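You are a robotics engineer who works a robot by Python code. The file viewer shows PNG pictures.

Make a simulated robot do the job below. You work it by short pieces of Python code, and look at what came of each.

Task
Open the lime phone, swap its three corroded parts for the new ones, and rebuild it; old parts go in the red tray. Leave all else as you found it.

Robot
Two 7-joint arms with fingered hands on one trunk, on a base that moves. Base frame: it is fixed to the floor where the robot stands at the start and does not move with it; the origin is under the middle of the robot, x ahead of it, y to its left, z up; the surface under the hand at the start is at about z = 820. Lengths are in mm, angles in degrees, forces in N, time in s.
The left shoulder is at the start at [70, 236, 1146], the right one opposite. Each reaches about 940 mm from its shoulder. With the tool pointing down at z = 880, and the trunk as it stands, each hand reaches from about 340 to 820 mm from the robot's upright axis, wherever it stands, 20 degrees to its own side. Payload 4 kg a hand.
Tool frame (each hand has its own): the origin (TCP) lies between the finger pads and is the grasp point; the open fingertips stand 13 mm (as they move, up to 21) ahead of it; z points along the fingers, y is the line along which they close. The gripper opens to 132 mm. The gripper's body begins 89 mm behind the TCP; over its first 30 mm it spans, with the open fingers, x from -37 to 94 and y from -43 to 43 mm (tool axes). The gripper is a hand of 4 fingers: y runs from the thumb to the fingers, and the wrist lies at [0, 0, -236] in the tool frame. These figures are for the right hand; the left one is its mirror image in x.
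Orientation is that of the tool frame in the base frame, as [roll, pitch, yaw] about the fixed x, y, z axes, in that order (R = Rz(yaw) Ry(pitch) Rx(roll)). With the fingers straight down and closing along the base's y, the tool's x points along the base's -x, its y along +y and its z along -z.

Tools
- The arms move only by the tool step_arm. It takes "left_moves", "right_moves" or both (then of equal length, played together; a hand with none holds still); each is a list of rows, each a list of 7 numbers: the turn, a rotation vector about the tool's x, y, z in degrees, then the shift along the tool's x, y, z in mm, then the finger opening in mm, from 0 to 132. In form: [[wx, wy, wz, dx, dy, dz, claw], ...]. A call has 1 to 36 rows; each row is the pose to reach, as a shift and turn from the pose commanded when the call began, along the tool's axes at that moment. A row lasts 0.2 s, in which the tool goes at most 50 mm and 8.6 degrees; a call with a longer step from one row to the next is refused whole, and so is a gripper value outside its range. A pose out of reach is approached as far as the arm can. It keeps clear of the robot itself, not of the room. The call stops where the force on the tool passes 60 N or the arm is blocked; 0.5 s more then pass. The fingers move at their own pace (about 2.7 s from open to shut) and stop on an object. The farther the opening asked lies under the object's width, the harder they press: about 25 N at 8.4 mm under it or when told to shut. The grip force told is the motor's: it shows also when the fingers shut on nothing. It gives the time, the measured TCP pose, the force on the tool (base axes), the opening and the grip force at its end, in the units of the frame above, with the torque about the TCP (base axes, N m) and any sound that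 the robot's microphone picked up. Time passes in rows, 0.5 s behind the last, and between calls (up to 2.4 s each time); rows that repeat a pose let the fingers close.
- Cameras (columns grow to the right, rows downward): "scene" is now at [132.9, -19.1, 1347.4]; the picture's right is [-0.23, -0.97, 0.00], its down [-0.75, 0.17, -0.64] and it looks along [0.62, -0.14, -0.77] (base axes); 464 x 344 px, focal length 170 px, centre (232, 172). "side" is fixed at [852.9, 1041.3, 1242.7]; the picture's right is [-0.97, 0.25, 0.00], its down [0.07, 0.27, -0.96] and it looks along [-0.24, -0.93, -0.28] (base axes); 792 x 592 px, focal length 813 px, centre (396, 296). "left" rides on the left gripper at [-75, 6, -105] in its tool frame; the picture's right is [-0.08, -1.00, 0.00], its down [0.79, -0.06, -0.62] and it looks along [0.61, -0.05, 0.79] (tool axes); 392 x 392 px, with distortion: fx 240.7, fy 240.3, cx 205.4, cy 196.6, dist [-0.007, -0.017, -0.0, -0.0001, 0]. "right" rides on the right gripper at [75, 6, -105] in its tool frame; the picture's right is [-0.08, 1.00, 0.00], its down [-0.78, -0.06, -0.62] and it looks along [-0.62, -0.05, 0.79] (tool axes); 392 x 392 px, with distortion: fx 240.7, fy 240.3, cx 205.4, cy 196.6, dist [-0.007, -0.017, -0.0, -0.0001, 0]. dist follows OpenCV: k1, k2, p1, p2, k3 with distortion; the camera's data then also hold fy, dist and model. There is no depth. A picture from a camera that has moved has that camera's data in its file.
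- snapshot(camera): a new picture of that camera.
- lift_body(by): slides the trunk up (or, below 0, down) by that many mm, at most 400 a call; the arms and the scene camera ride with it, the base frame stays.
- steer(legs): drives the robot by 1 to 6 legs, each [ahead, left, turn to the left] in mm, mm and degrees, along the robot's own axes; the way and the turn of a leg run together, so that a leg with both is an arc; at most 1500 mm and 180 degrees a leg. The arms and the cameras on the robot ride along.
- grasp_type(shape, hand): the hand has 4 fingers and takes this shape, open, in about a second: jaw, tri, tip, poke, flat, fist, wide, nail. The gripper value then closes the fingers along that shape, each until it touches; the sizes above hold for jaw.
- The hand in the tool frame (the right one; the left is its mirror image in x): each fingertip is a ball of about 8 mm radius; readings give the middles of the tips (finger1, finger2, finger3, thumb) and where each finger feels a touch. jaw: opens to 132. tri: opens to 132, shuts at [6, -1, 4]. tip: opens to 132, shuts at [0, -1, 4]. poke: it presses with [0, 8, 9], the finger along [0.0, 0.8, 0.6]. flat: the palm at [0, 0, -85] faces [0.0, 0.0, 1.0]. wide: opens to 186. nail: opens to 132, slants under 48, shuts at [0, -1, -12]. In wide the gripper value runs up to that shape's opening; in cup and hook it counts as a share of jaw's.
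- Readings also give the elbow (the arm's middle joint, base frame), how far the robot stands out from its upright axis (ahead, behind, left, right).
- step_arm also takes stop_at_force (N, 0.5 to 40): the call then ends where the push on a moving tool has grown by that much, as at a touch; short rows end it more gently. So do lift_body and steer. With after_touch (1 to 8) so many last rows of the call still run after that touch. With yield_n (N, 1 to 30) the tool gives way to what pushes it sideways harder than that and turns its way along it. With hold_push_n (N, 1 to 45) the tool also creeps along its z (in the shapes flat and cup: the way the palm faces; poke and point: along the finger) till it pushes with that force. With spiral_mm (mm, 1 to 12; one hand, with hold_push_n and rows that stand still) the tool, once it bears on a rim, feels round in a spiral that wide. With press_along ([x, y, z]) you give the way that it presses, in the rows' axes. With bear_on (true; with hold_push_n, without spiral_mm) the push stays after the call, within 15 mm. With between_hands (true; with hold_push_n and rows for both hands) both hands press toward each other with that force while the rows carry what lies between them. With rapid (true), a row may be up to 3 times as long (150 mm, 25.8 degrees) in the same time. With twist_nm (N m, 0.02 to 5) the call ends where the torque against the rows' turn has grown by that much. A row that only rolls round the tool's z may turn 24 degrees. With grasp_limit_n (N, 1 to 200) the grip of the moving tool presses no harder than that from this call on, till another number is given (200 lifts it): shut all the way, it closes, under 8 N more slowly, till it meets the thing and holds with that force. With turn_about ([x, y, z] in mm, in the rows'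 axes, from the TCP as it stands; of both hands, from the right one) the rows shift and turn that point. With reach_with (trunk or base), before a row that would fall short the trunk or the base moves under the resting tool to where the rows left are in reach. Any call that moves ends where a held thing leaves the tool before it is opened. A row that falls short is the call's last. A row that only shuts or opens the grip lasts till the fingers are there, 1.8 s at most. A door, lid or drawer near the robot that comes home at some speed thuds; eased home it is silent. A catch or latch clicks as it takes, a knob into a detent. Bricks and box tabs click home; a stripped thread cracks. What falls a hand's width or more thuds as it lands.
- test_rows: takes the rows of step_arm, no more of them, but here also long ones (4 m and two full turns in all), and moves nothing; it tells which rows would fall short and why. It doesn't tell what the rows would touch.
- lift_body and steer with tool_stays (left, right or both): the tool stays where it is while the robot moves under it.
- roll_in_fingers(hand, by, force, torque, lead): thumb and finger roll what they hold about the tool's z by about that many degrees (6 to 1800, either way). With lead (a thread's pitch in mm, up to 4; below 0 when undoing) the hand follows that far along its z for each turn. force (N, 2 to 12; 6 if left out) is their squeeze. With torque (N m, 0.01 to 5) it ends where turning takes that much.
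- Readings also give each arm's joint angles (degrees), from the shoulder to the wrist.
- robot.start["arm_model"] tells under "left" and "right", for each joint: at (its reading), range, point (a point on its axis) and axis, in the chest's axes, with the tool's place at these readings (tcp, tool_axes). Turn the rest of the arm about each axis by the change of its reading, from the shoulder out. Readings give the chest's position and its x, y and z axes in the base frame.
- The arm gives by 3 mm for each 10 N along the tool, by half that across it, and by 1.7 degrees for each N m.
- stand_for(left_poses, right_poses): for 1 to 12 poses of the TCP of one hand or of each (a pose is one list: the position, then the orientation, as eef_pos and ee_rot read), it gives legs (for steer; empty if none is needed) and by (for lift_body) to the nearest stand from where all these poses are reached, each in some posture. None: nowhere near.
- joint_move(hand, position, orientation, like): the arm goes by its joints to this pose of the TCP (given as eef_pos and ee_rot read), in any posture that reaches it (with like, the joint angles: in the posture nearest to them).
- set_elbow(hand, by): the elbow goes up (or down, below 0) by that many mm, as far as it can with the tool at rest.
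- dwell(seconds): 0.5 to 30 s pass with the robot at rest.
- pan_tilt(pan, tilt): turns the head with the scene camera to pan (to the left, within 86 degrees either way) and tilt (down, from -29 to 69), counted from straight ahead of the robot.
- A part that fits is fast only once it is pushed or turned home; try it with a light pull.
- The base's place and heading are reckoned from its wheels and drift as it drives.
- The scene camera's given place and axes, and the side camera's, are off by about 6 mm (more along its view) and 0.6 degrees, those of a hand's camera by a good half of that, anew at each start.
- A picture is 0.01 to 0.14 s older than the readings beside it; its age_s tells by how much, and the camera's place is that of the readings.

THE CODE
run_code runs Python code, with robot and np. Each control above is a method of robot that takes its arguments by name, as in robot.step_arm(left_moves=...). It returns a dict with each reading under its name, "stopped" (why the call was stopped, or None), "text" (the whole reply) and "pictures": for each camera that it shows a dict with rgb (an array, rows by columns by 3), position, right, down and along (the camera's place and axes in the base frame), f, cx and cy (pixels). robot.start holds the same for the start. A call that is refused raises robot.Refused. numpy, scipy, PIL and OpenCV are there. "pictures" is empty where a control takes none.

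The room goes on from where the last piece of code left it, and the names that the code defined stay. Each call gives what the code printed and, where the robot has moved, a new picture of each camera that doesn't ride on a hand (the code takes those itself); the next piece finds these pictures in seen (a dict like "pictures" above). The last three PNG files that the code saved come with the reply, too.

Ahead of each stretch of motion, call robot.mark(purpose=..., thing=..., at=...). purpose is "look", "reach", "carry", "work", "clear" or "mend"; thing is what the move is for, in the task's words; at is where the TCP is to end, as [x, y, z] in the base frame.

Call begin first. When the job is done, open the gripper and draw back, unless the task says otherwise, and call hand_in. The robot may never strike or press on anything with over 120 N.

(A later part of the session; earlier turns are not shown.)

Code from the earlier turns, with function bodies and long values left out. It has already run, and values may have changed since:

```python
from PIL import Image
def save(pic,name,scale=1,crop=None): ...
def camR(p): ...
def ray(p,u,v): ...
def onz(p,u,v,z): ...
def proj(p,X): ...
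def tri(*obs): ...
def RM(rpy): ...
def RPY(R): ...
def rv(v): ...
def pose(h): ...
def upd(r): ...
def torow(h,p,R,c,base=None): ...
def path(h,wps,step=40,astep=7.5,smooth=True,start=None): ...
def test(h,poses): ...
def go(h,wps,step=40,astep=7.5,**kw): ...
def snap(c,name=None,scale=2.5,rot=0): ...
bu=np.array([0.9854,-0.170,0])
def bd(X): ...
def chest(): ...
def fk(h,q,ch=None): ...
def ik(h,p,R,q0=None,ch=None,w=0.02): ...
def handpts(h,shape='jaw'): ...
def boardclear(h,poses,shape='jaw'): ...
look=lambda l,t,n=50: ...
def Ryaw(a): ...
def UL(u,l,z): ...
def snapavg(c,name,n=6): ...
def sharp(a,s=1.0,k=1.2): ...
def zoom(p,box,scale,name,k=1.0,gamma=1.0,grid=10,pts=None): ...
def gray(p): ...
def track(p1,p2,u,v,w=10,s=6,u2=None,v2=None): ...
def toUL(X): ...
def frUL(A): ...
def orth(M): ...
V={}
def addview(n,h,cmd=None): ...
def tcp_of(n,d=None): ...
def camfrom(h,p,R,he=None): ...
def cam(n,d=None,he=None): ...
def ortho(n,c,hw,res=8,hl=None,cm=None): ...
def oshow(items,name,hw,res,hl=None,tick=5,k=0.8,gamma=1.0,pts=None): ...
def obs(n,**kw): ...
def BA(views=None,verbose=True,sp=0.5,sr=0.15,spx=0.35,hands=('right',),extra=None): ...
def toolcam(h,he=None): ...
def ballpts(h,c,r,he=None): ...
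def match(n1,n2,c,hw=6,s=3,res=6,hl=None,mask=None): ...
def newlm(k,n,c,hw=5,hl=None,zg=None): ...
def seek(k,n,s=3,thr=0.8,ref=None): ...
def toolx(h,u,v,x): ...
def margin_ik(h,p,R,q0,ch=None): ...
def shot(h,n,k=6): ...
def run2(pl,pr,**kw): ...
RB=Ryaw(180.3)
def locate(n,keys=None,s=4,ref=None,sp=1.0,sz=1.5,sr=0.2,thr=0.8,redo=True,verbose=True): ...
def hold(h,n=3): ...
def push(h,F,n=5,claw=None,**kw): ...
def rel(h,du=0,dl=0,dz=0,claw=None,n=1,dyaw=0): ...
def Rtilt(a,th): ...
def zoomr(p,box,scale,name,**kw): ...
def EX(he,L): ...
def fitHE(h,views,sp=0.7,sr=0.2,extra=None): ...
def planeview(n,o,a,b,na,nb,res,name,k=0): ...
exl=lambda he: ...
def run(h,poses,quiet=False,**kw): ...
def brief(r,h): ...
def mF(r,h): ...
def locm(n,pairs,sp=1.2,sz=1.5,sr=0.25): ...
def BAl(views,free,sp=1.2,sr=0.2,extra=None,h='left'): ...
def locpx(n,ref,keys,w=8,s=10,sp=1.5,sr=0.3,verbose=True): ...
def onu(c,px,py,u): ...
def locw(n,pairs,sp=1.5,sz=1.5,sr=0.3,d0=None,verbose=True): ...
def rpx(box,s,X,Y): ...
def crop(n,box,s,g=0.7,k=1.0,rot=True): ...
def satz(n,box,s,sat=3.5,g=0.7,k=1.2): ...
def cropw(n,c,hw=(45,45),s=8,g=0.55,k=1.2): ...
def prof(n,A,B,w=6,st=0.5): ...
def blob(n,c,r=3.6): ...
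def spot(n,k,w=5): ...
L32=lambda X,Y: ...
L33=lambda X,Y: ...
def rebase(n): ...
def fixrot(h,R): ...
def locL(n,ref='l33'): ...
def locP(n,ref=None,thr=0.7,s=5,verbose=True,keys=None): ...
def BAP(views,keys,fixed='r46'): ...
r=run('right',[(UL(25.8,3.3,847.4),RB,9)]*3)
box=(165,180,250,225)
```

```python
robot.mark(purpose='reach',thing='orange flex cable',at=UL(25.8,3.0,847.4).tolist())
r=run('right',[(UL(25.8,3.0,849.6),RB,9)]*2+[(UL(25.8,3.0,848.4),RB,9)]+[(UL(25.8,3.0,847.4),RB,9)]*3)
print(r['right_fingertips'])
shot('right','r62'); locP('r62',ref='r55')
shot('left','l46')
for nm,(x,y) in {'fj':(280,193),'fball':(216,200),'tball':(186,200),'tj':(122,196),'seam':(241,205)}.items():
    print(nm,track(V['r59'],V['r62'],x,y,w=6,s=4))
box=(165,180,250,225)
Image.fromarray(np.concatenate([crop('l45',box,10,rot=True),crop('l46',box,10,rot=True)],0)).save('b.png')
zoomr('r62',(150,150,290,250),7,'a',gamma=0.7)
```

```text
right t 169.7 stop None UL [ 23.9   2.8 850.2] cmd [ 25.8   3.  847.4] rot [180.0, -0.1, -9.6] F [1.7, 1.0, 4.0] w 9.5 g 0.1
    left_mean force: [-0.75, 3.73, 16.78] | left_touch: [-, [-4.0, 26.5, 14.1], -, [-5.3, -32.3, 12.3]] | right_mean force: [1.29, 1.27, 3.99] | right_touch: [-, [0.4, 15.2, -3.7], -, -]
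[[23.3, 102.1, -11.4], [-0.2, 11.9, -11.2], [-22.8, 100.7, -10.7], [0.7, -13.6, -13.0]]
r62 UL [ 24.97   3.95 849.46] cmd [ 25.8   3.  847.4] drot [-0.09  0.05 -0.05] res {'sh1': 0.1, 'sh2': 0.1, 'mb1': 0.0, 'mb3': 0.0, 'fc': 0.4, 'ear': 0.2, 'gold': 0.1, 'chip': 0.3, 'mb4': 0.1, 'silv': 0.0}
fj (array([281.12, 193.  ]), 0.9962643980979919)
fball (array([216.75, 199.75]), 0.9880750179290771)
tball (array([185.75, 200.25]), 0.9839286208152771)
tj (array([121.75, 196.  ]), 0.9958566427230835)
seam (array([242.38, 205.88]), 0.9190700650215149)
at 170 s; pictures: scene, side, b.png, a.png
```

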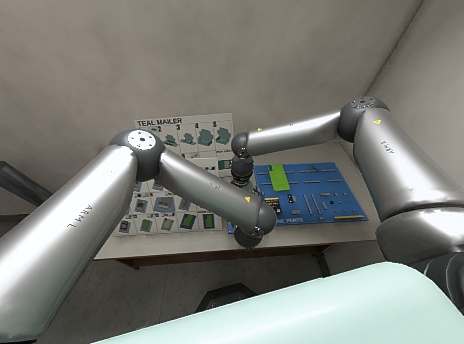

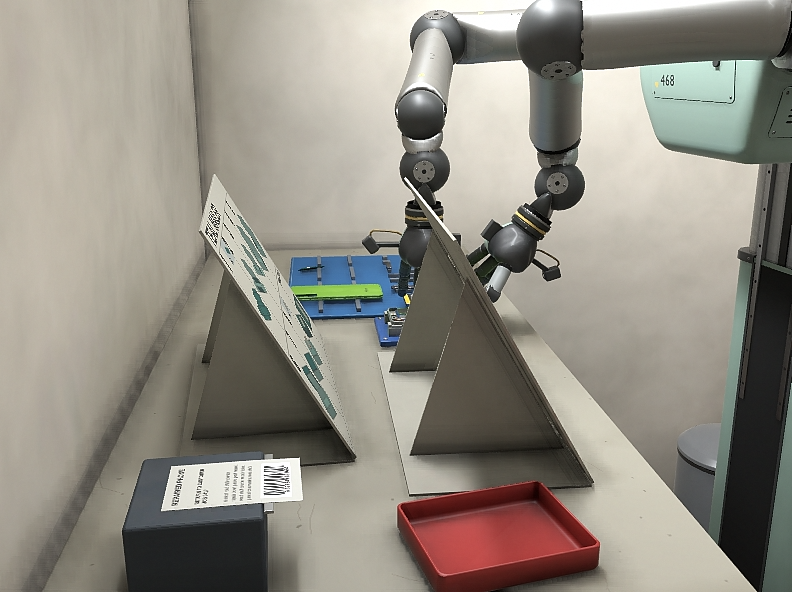

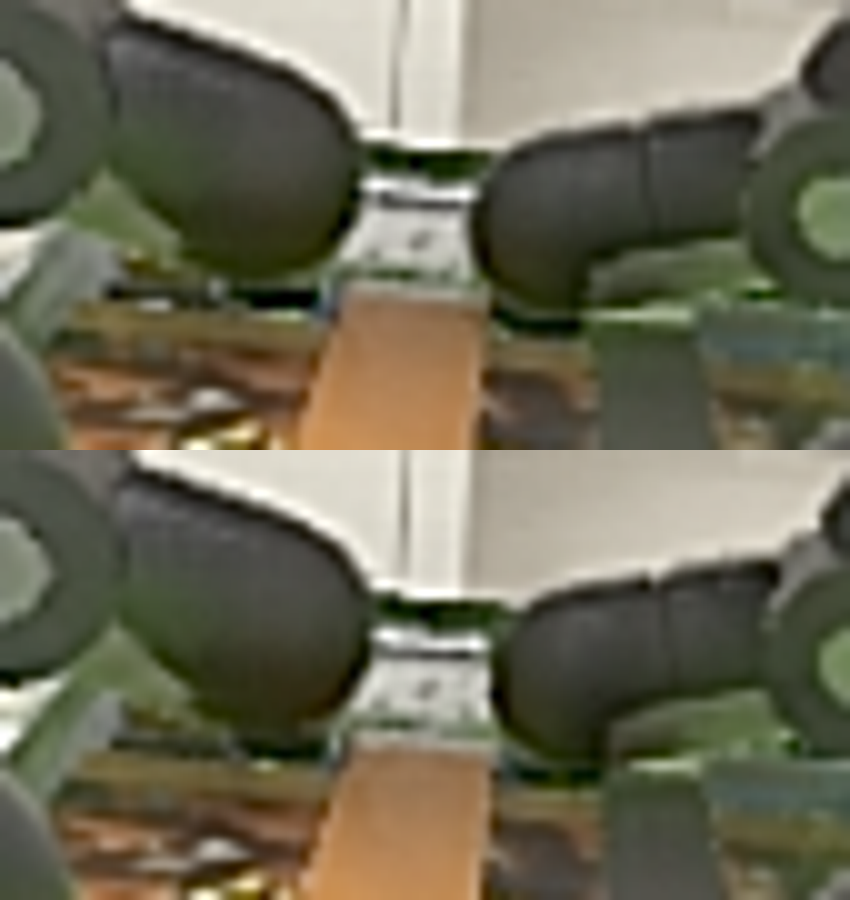

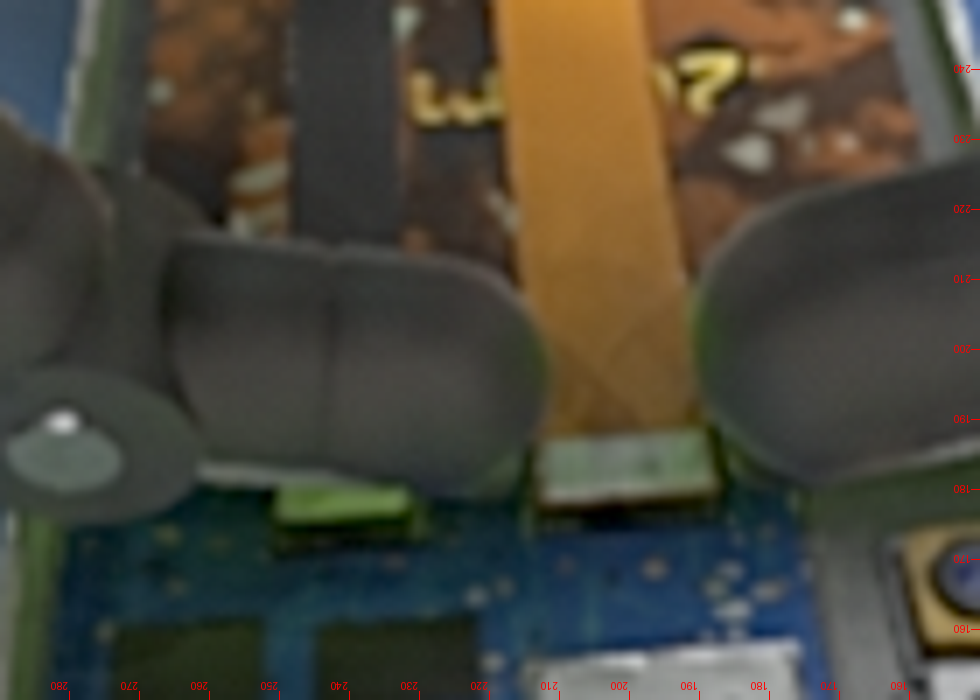

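```python
def Rroll(a,R0=None): return rv(a*bu)@(RB if R0 is None else R0)
R7=Rroll(-7)
robot.mark(purpose='reach',thing='orange flex cable',at=UL(25.8,3.1,845.9).tolist())
r=run('right',[(UL(25.8,3.1,848.6),Rroll(-2),9),(UL(25.8,3.1,847.8),Rroll(-5),9),(UL(25.8,3.1,847.0),R7,9)]+[(UL(25.8,3.1,845.9),R7,9)]*3)
print(r['right_fingertips'])
shot('right','r63'); locP('r63',ref='r55')
shot('left','l47')
box=(165,180,250,225)
Image.fromarray(np.concatenate([crop('l46',box,10,rot=True),crop('l47',box,10,rot=True)],0)).save('b.png')
zoomr('r63',(150,150,290,250),7,'a',gamma=0.7)
```

```text
right t 171.3 stop None UL [ 24.5   3.4 850.3] cmd [ 25.8   3.1 845.9] rot [173.2, -0.4, -9.4] F [-2.6, -0.7, 8.7] w 9.1 g 0.1
    left_mean force: [0.04, 4.11, 15.98] | left_touch: [-, [-5.0, 25.9, 13.5], -, [-5.0, -31.5, 12.4]] | right_mean force: [-1.76, 0.04, 8.44] | right_touch: [-, -, -, [0.0, -30.1, -8.2]]
[[23.3, 102.1, -11.4], [0.5, 12.8, -10.2], [-22.8, 100.7, -10.7], [0.1, -13.0, -13.3]]
r63 UL [ 25.55   4.59 849.5 ] cmd [ 25.8   3.1 845.9] drot [0.08 0.04 0.25] res {'sh1': 0.2, 'mb1': 0.5, 'mb3': 0.1, 'fc': 0.8, 'ear': 0.3, 'chip': 0.2, 'mb4': 0.2, 'silv': 0.1, 'gold': 0.1}
at 171 s; pictures: scene, side, b.png, a.png
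```

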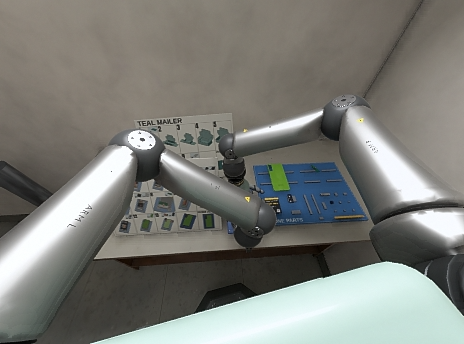

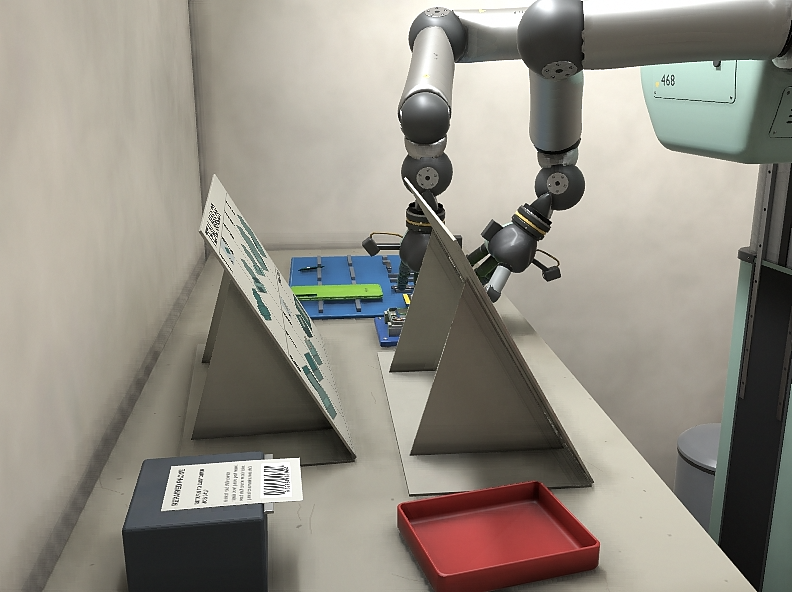

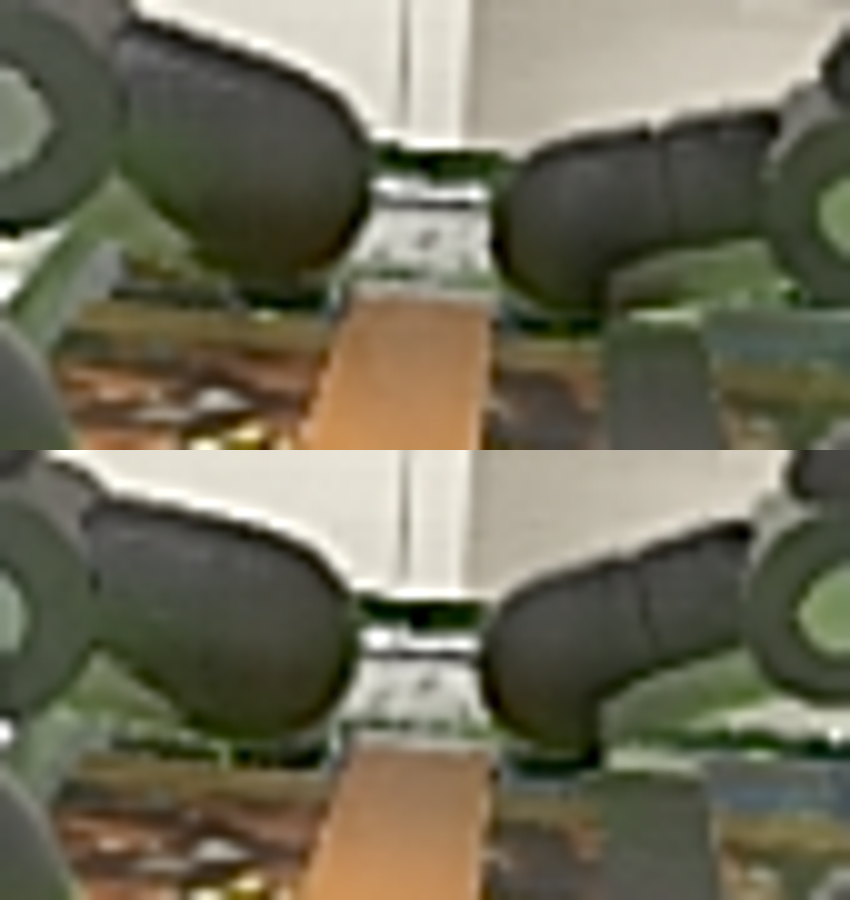

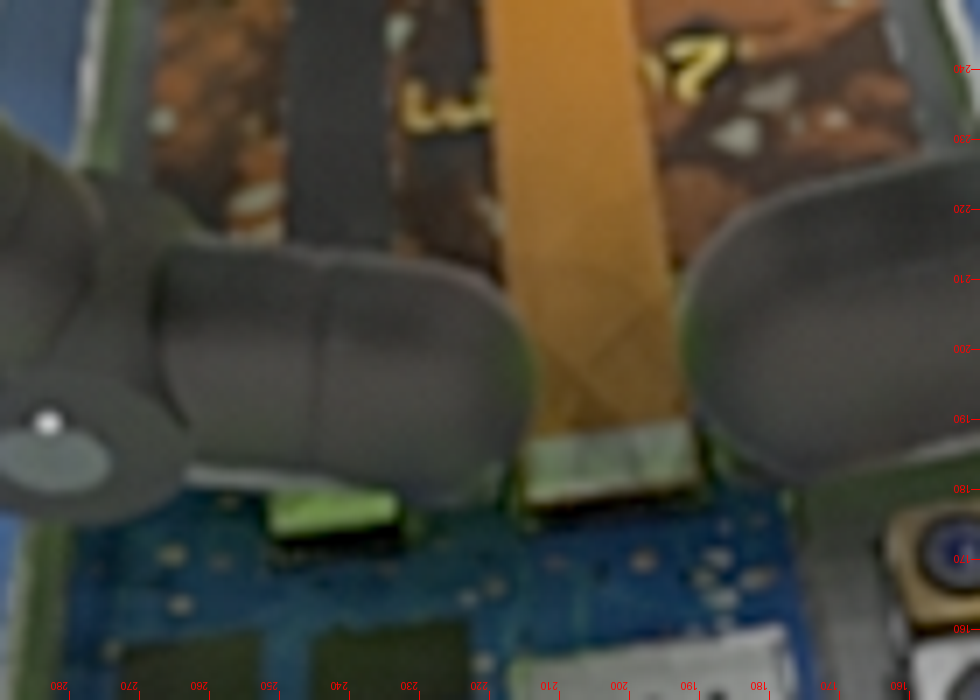

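```python
R4=Rroll(-4.2)
robot.mark(purpose='reach',thing='orange flex cable',at=UL(25.8,2.9,846.4).tolist())
r=run('right',[(UL(25.8,2.8,848.4),Rroll(-5.5),9),(UL(25.8,2.8,848.2),R4,9),(UL(25.8,2.9,847.2),R4,9)]+[(UL(25.8,2.9,846.4),R4,9)]*3)
print(r['right_fingertips'])
shot('right','r64'); locP('r64',ref='r55')
shot('left','l48')
box=(165,180,250,225)
Image.fromarray(np.concatenate([crop('l47',box,10,rot=True),crop('l48',box,10,rot=True)],0)).save('b.png')
zoomr('r64',(150,150,290,250),7,'a',gamma=0.7)
```

```text
right t 173.0 stop None UL [ 25.2   2.5 849.6] cmd [ 25.8   2.9 846.4] rot [176.2, -0.2, -9.7] F [0.5, 0.2, 4.4] w 9.3 g 0.1
    left_mean force: [-1.09, 4.28, 16.45] | left_touch: [-, [-4.7, 25.7, 14.9], -, [-5.6, -32.2, 12.9]] | right_mean force: [0.61, -0.38, 5.37] | right_touch: [-, -, -, [0.5, -32.4, -6.9]]
[[23.3, 102.1, -11.4], [0.1, 12.5, -11.1], [-22.8, 100.7, -10.7], [-0.6, -14.9, -11.7]]
r64 UL [ 25.68   2.84 848.95] cmd [ 25.8   2.9 846.4] drot [ 0.02  0.04 -0.05] res {'sh1': 0.1, 'sh2': 0.2, 'mb1': 0.4, 'mb3': 0.1, 'fc': 0.5, 'ear': 0.3, 'gold': 0.2, 'chip': 0.1, 'mb4': 0.1, 'silv': 0.1}
at 173 s; pictures: scene, side, b.png, a.png
```

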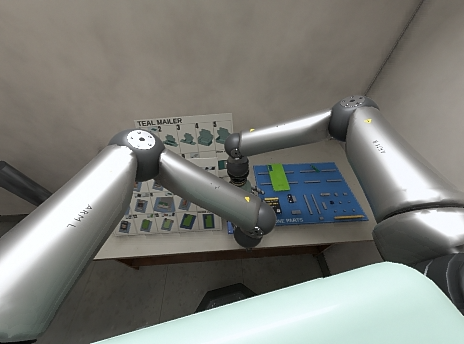

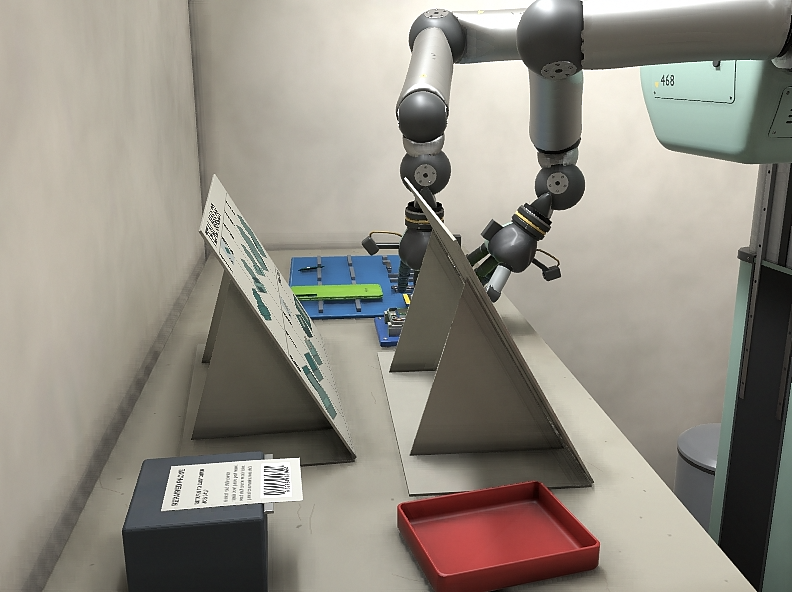

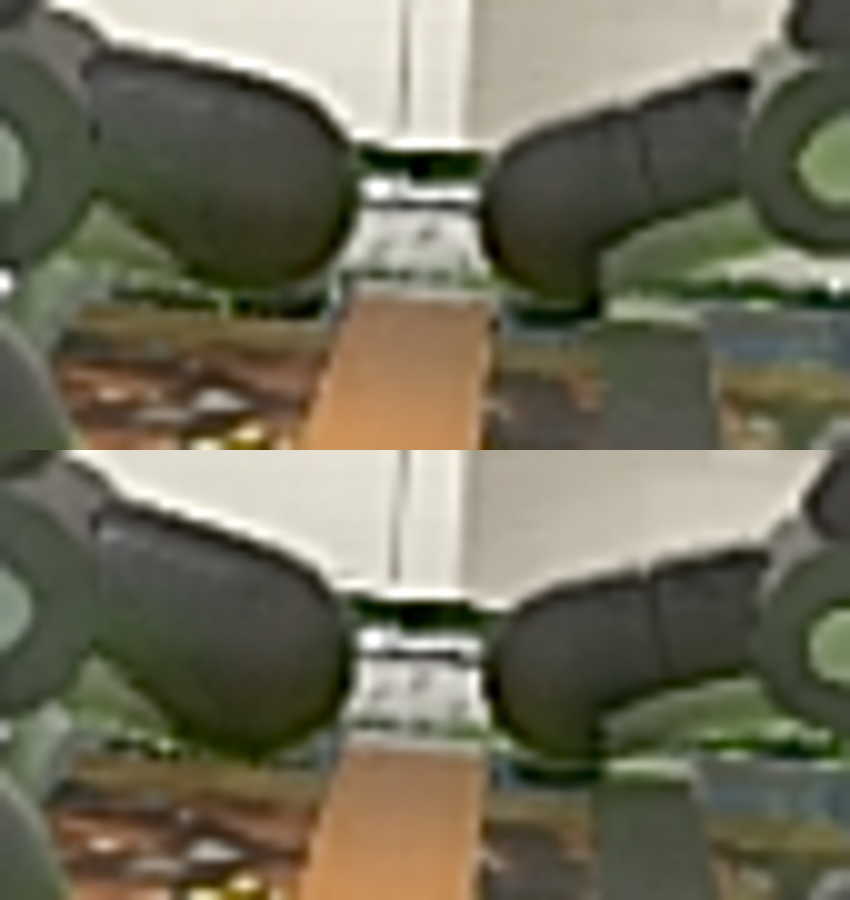

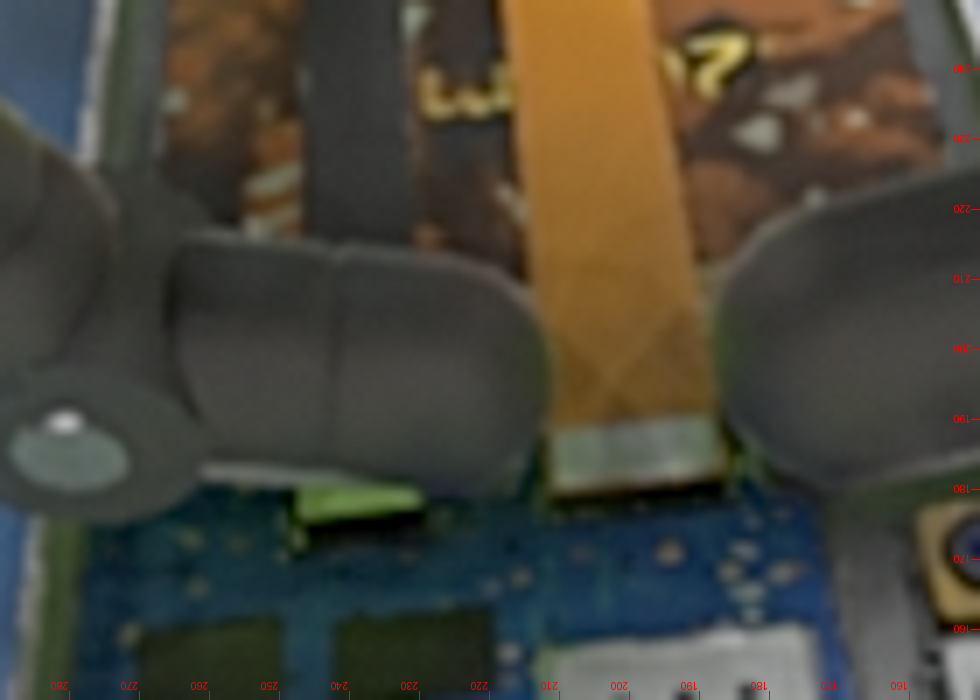

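```python
robot.mark(purpose='reach',thing='orange flex cable',at=UL(25.8,2.9,846.4).tolist())
r=run('right',[(UL(25.8,2.9,846.3),R4,0)]*5,grasp_limit_n=6)
print(r['right_fingertips'])
shot('right','r65'); locP('r65',ref='r55')
shot('left','l49')
box=(165,180,250,225)
Image.fromarray(np.concatenate([crop('l48',box,10,rot=True),crop('l49',box,10,rot=True)],0)).save('b.png')
zoomr('r65',(150,150,290,250),7,'a',gamma=0.7)
```

```text
right t 174.9 stop None UL [ 24.2   3.2 850. ] cmd [ 25.8   2.9 846.3] rot [176.3, -0.2, -9.7] F [1.0, 0.9, 6.6] w 5.5 g 5.5
    left_mean force: [-0.54, 3.93, 16.34] | left_touch: [-, [-5.6, 24.6, 14.1], -, [-5.0, -33.3, 12.0]] | right_mean force: [0.23, 0.57, 6.21] | right_touch: [-, [1.1, 7.3, -3.4], -, [0.5, -32.0, -6.8]]
[[23.2, 89.0, -2.7], [0.1, 10.8, -10.0], [-23.2, 80.6, 2.2], [-0.1, -13.4, -11.8]]
r65 UL [ 25.56   3.94 848.75] cmd [ 25.8   2.9 846.3] drot [0.06 0.05 0.01] res {'sh2': 0.2, 'mb1': 0.4, 'mb3': 0.1, 'fc': 0.5, 'ear': 0.3, 'chip': 0.1, 'mb4': 0.1, 'silv': 0.1, 'sh1': 0.2}
at 175 s; pictures: scene, side, b.png, a.png
```

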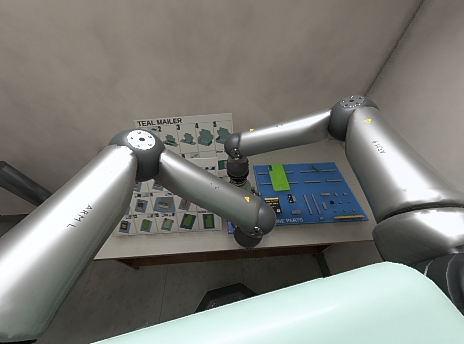

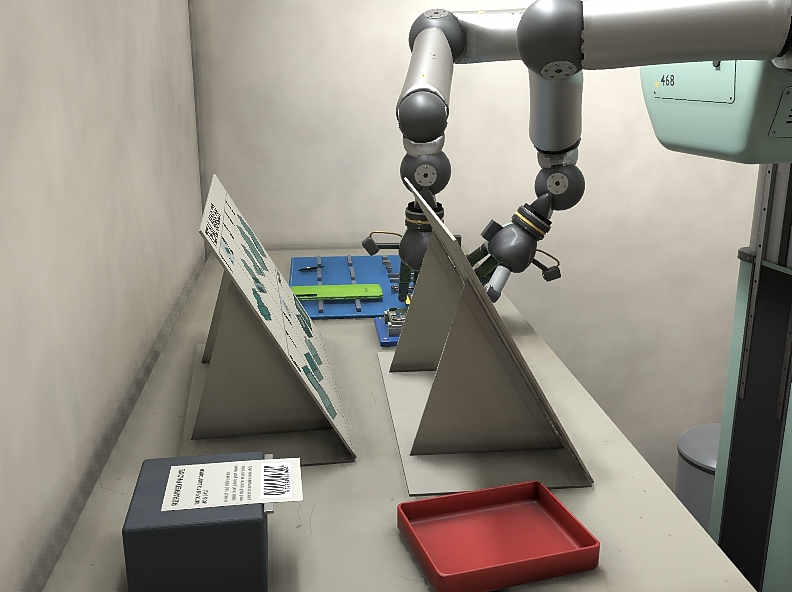

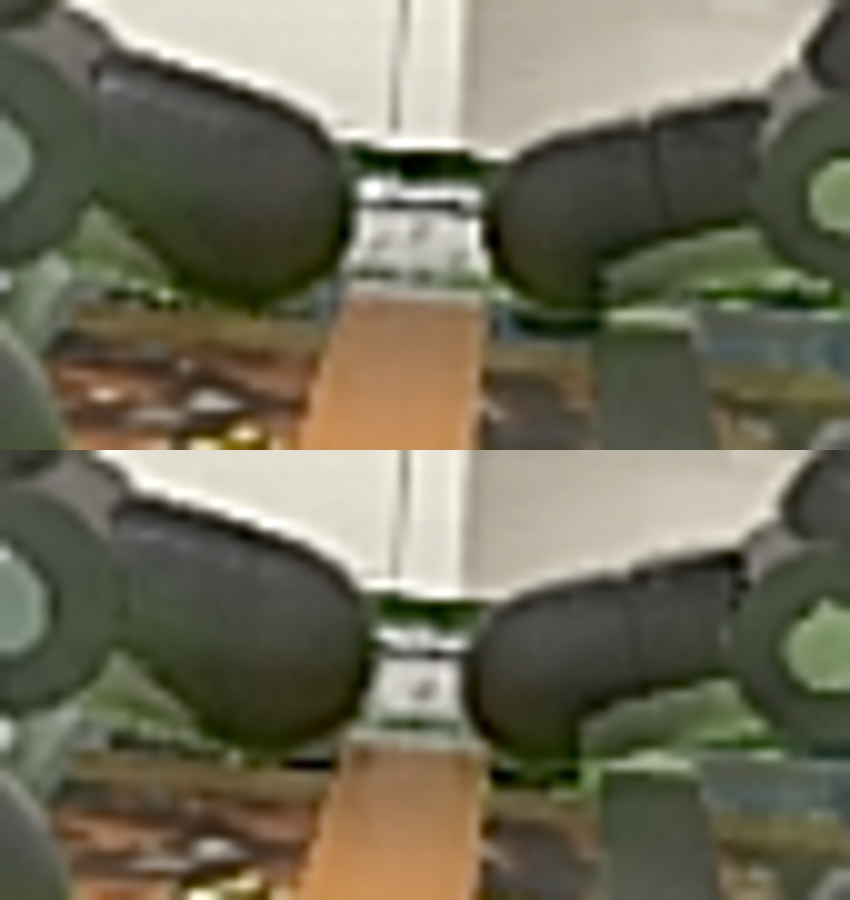

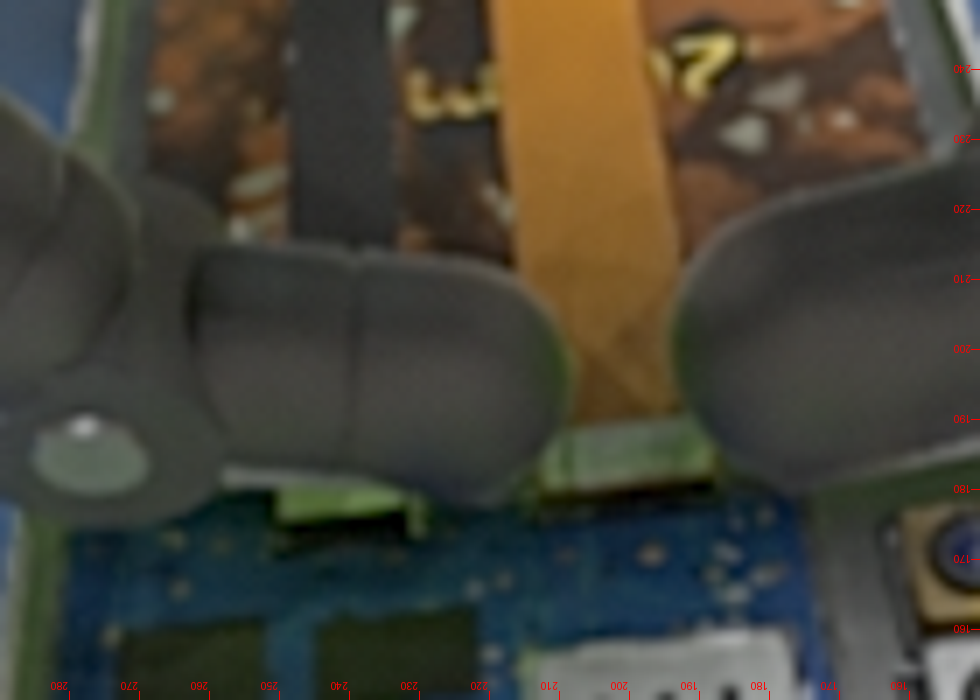

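```python
robot.mark(purpose='work',thing='orange flex cable',at=UL(25.8,3.4,850).tolist())
r=run('right',[(UL(25.8,3.2,847.2),R4,0),(UL(25.8,3.4,847.9),R4,0),(UL(25.8,3.4,848.3),R4,0),(UL(25.8,3.4,848.3),R4,0),(UL(25.8,3.4,849.2),R4,0),(UL(25.8,3.4,850.2),R4,0)]+[(UL(25.8,3.4,851.0),R4,0)]*2)
print(r['right_fingertips'])
shot('right','r66'); locP('r66',ref='r55')
shot('left','l50')
box=(165,180,250,225)
Image.fromarray(np.concatenate([crop('l49',box,10,rot=True),crop('l50',box,10,rot=True)],0)).save('b.png')
zoomr('r66',(150,150,290,300),6,'a',gamma=0.7)
```

```text
right t 177.4 stop None UL [ 24.2   3.4 850.9] cmd [ 25.8   3.4 851. ] rot [176.0, -0.2, -9.7] F [-0.1, -0.1, -0.5] w 4.3 g 5.9
    left_touch: [-, [-5.4, 26.4, 14.3], -, [-5.2, -31.7, 12.1]] | right_touch: [-, [0.9, 5.6, -2.5], -, [2.2, -5.9, -3.6]] | heard: pop
[[23.6, 89.6, -0.6], [0.1, 10.8, -10.0], [-22.7, 78.5, 3.0], [-0.1, -13.4, -11.8]]
r66 UL [ 25.64   3.2  850.77] cmd [ 25.8   3.4 851. ] drot [-0.01  0.06 -0.02] res {'sh1': 0.1, 'sh2': 0.1, 'mb1': 0.3, 'mb3': 0.1, 'fc': 0.6, 'ear': 0.3, 'gold': 0.1, 'chip': 0.2, 'mb4': 0.0, 'silv': 0.1}
at 177 s; pictures: scene, side, b.png, a.png
```

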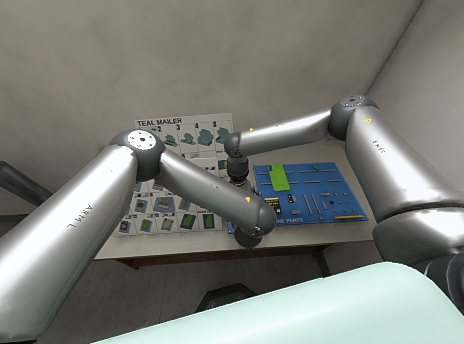

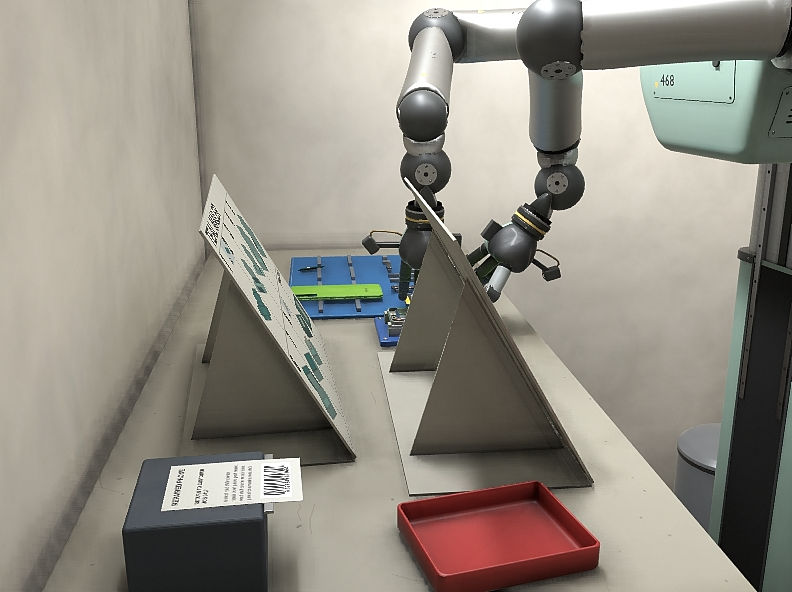

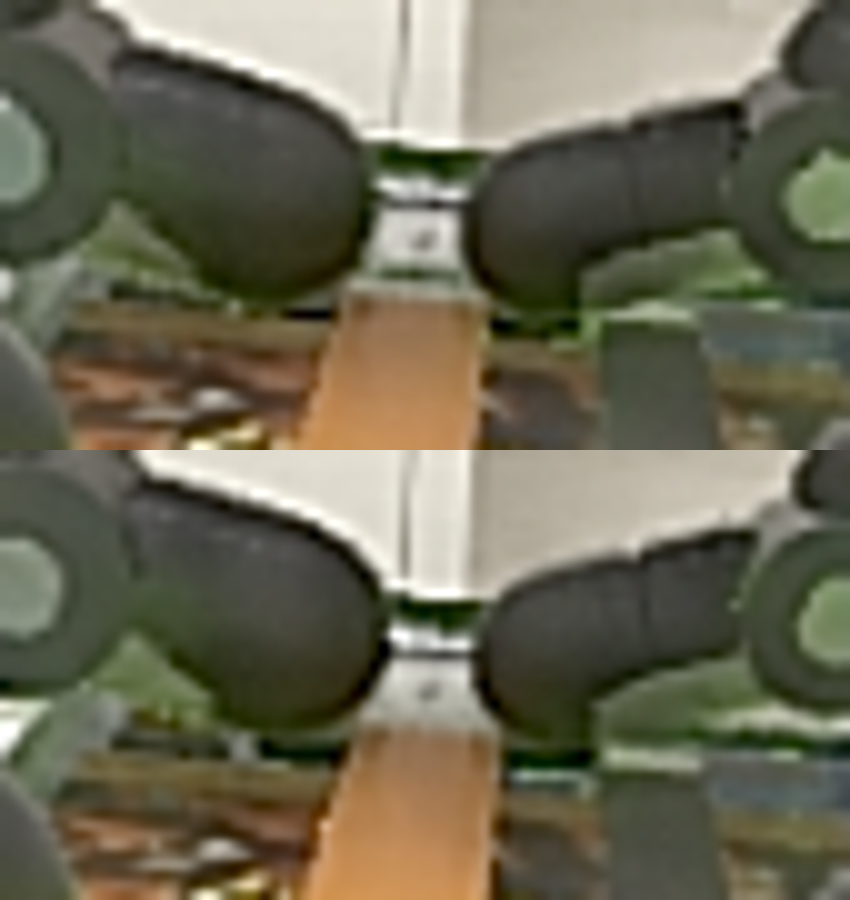

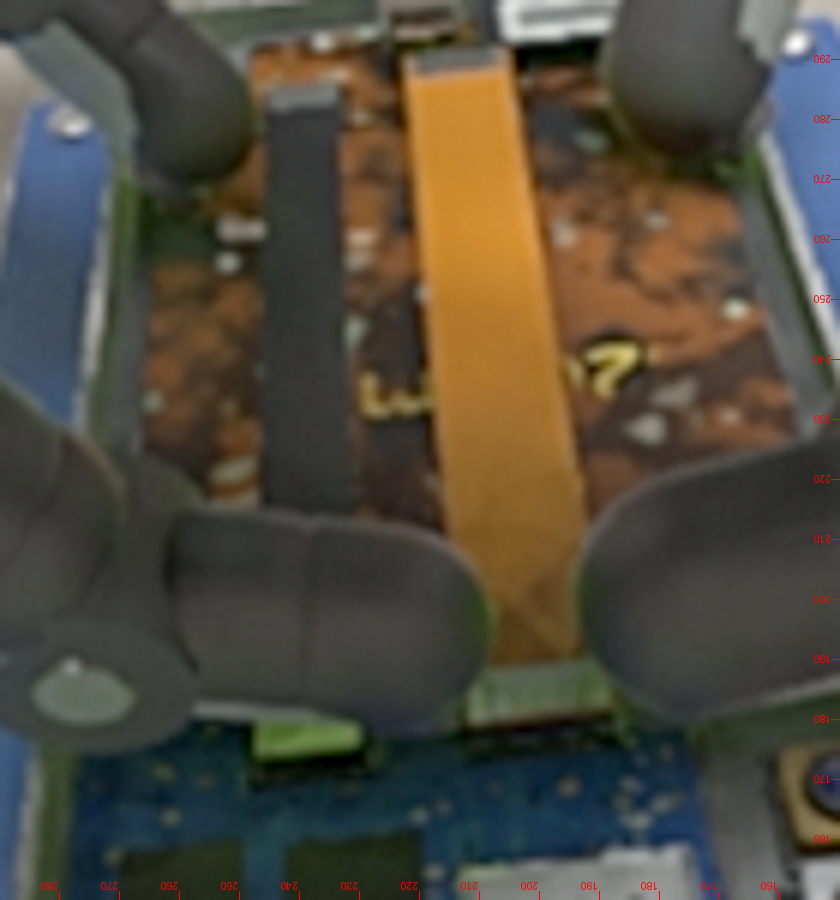

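```python
robot.mark(purpose='carry',thing='orange flex cable',at=UL(40,3.4,866).tolist())
r=run('right',path('right',[(UL(25.8,3.4,858),R4,0),(UL(40,3.4,866),R4,0)],step=5))
print(r['right_fingertips'])
shot('right','r67'); locP('r67',ref='r55')
shot('left','l51')
zoom('l51',(110,90,310,260),5,'b',gamma=0.8)
zoomr('r67',(130,130,300,320),5,'a',gamma=0.7)
```

```text
right t 179.0 stop None UL [ 39.6   2.8 866.6] cmd [ 40.    3.4 866. ] rot [176.0, -0.2, -9.7] F [0.1, 0.2, 0.0] w 4.3 g 5.4
    left_touch: [-, [-4.7, 25.1, 15.1], -, [-4.3, -32.0, 12.9]] | right_touch: [-, [1.7, 6.7, -2.9], -, [2.9, -6.2, -2.5]]
[[23.6, 89.6, -0.6], [0.1, 10.8, -10.0], [-22.7, 78.5, 3.0], [-0.1, -13.4, -11.8]]
r67 UL [ 40.77   2.9  865.97] cmd [ 40.    3.4 866. ] drot [ 0.    0.04 -0.16] res {'sh2': 0.1, 'mb1': 0.0, 'ear': 0.3, 'chip': 0.5, 'mb4': 0.4, 'silv': 0.1, 'sh1': 0.2}
at 179 s; pictures: scene, side, b.png, a.png
```

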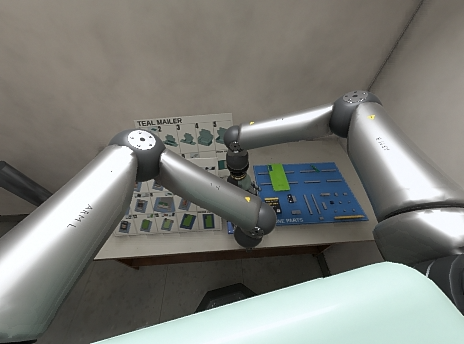

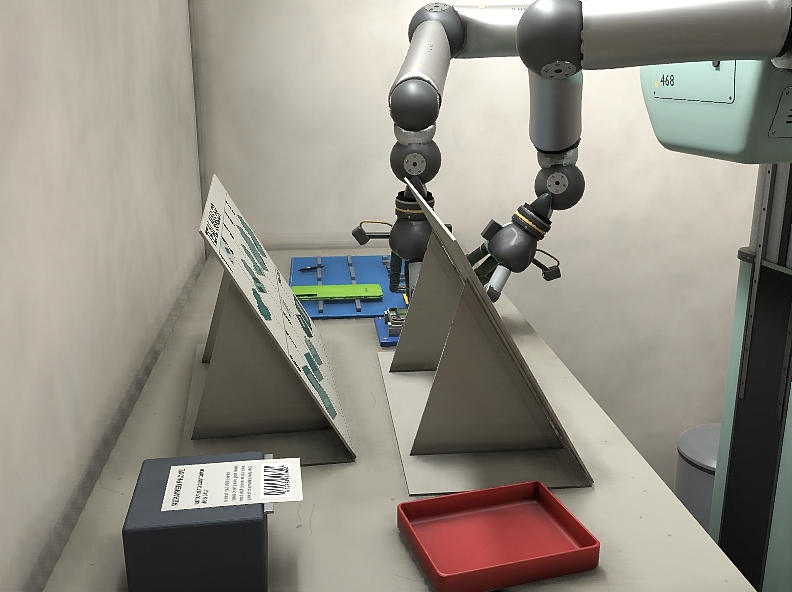

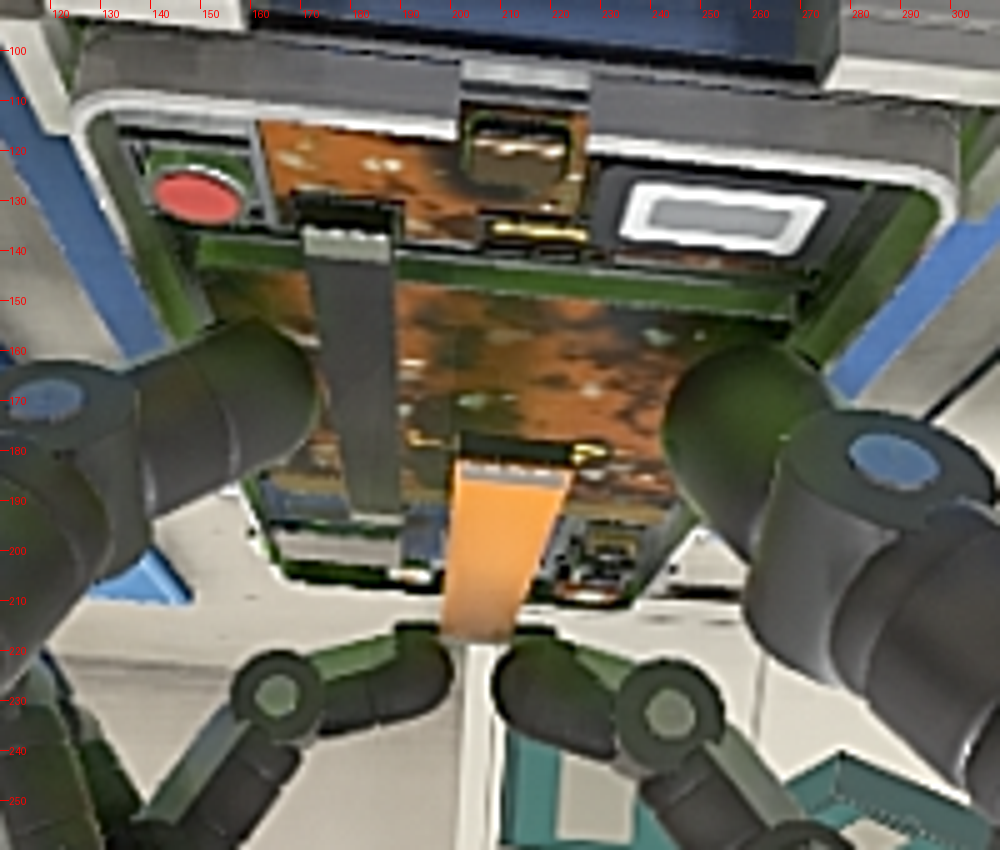

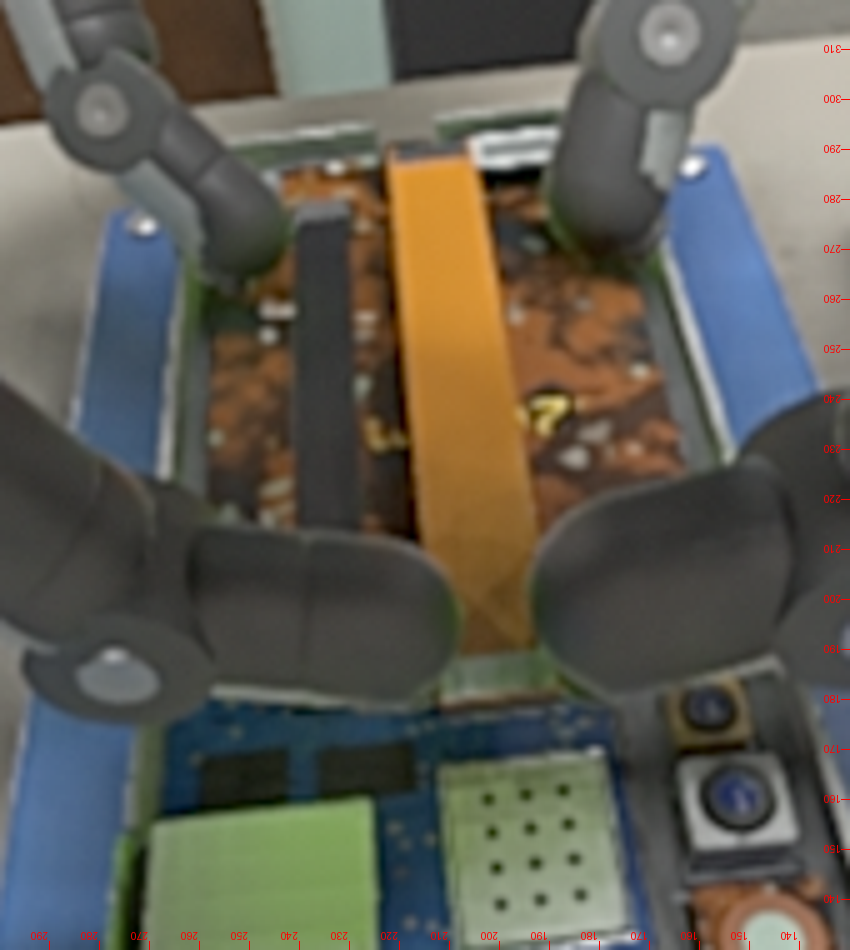

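```python
locL('l51')
b=(130,130,300,320)
for (a1,a2),(X,Y) in [((201,182.2),(385,143)),((224.8,184),(468,140))]:
    q=rpx(b,5,X,Y); P,e=tri((cam('l51'),a1,a2),(cam('r67'),*q)); print(toUL(P),e)
box=(190,165,240,200)
Image.fromarray(crop('l51',box,18,rot=True,g=0.6)).save('a.png')
Image.fromarray(crop('l51',(180,200,240,240),16,rot=True,g=0.6)).save('b.png')
Image.fromarray(crop('l51',(160,105,240,150),12,rot=True,g=0.6)).save('c.png')
```

```text
l51 UL [-48.05  -1.84 866.13] cmd [-48.29  -0.79 861.69] drot [ 0.16 -0.05  0.58] res [0.4 0.4]
[-52.43  -4.42 870.46] [0.6, 0.6]
[-51.24   7.56 870.14] [0.59, 0.59]
at 179 s; pictures: a.png, b.png, c.png
```

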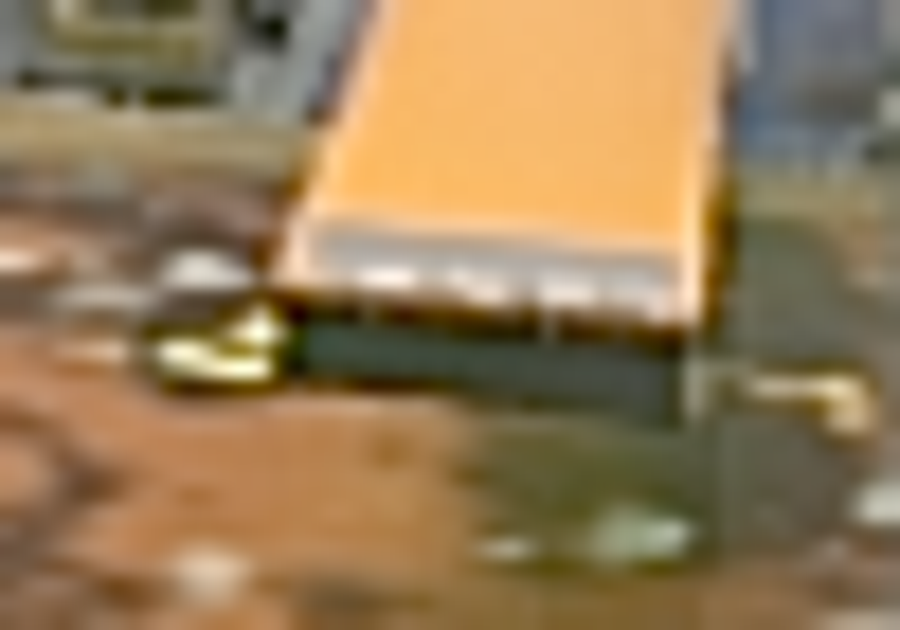

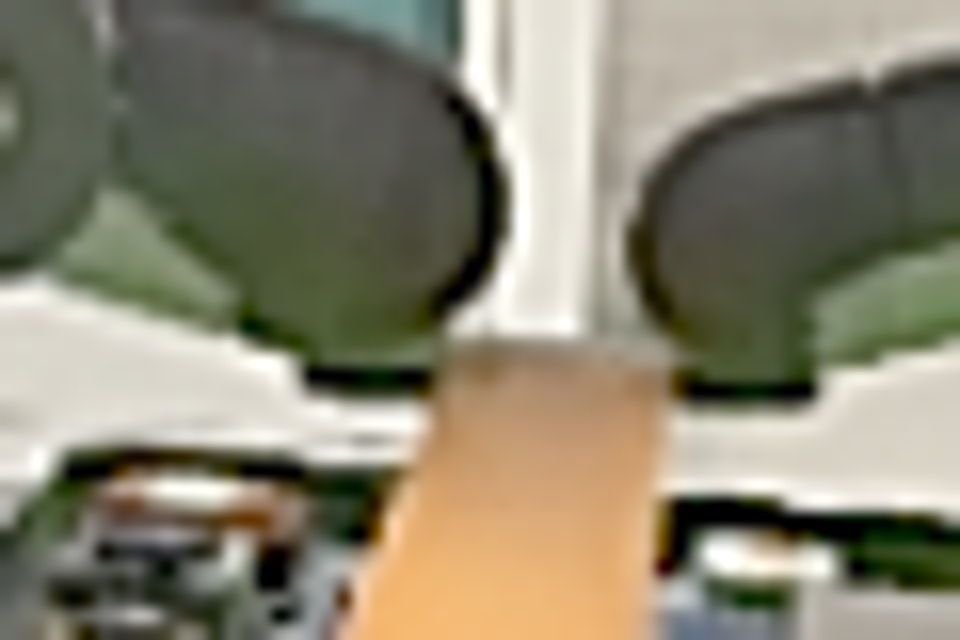

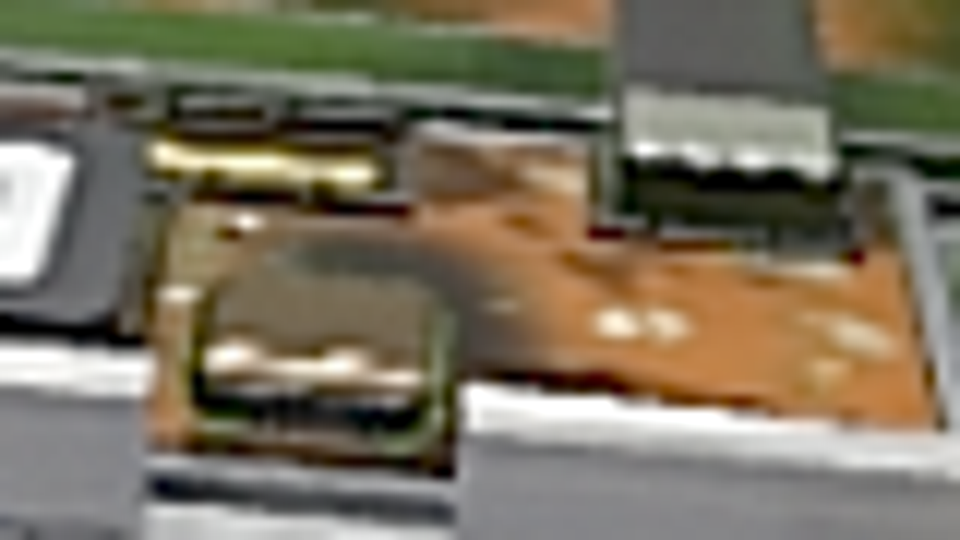

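```python
for n in ['r52','r53','r54','r42','r43','r44']:
    if n in V: print(n,toUL(tcp_of(n)[0]),toUL(V[n]['cmd'][0]))
oshow([('r52',(5,-335,835)),('r54',(5,-335,835))],'a',70,5,hl=60,tick=10,gamma=0.7)
print([k for k in V])
```

```text
r52 [  46.5  -389.97  844.  ] [  46.5  -389.97  844.  ]
r53 [  48.   -389.97  834.6 ] [  48.   -389.97  834.6 ]
r54 [  48.   -389.97  846.6 ] [  48.   -389.97  846.6 ]
r42 [ 158.99 -195.98  864.  ] [ 158.99 -195.98  864.  ]
r43 [ 158.99 -195.98  842.4 ] [ 158.99 -195.98  842.4 ]
r44 [ 158.99 -195.98  870.4 ] [ 158.99 -195.98  870.4 ]
['r0', 'r1', 'r2', 'r3', 'r4', 'r5', 'r6', 'r7', 'r8', 'r9', 'r10', 'r11', 'r12', 'r13', 'r14', 'l3', 'r15', 'l4', 'r16', 'l5', 'r17', 'l6', 'l7', 'r18', 'l8', 'r19', 'r20', 'r21', 'r22', 'r23', 'r24', 'l9', 'l10', 'r25', 'l11', 'r26', 'l12', 'r27', 'l13', 'l14', 'r28', 'l15', 'r29', 'l16', 'r30', 'l17', 'r31', 'r32', 'r33', 'l18', 'r34', 'l19', 'l20', 'l21', 'l22', 'r35', 'l23', 'r36', 'l23b', 'l24', 'l25', 'l26', 'r37', 'l27', 'r38', 'r39', 'l28', 'r40', 'l29', 'l30', 'r41', 'l31', 'r42', 'r43', 'r44', 'r45', 'l32', 'l32b', 'r46', 'l33', 'r47', 'l34', 'r48', 'r49', 'l35', 'r50', 'l36', 'r51', 'l37', 'r52', 'l38', 'r53', 'r54', 'r55', 'l39', 'r56', 'l40', 'r57', 'l41', 'r58', 'l42', 'r59', 'l43', 'r60', 'l44', 'r61', 'l45', 'r62', 'l46', 'r63', 'l47', 'r64', 'l48', 'r65', 'l49', 'r66', 'l50', 'r67', 'l51']
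at 179 s; pictures: a.png
```

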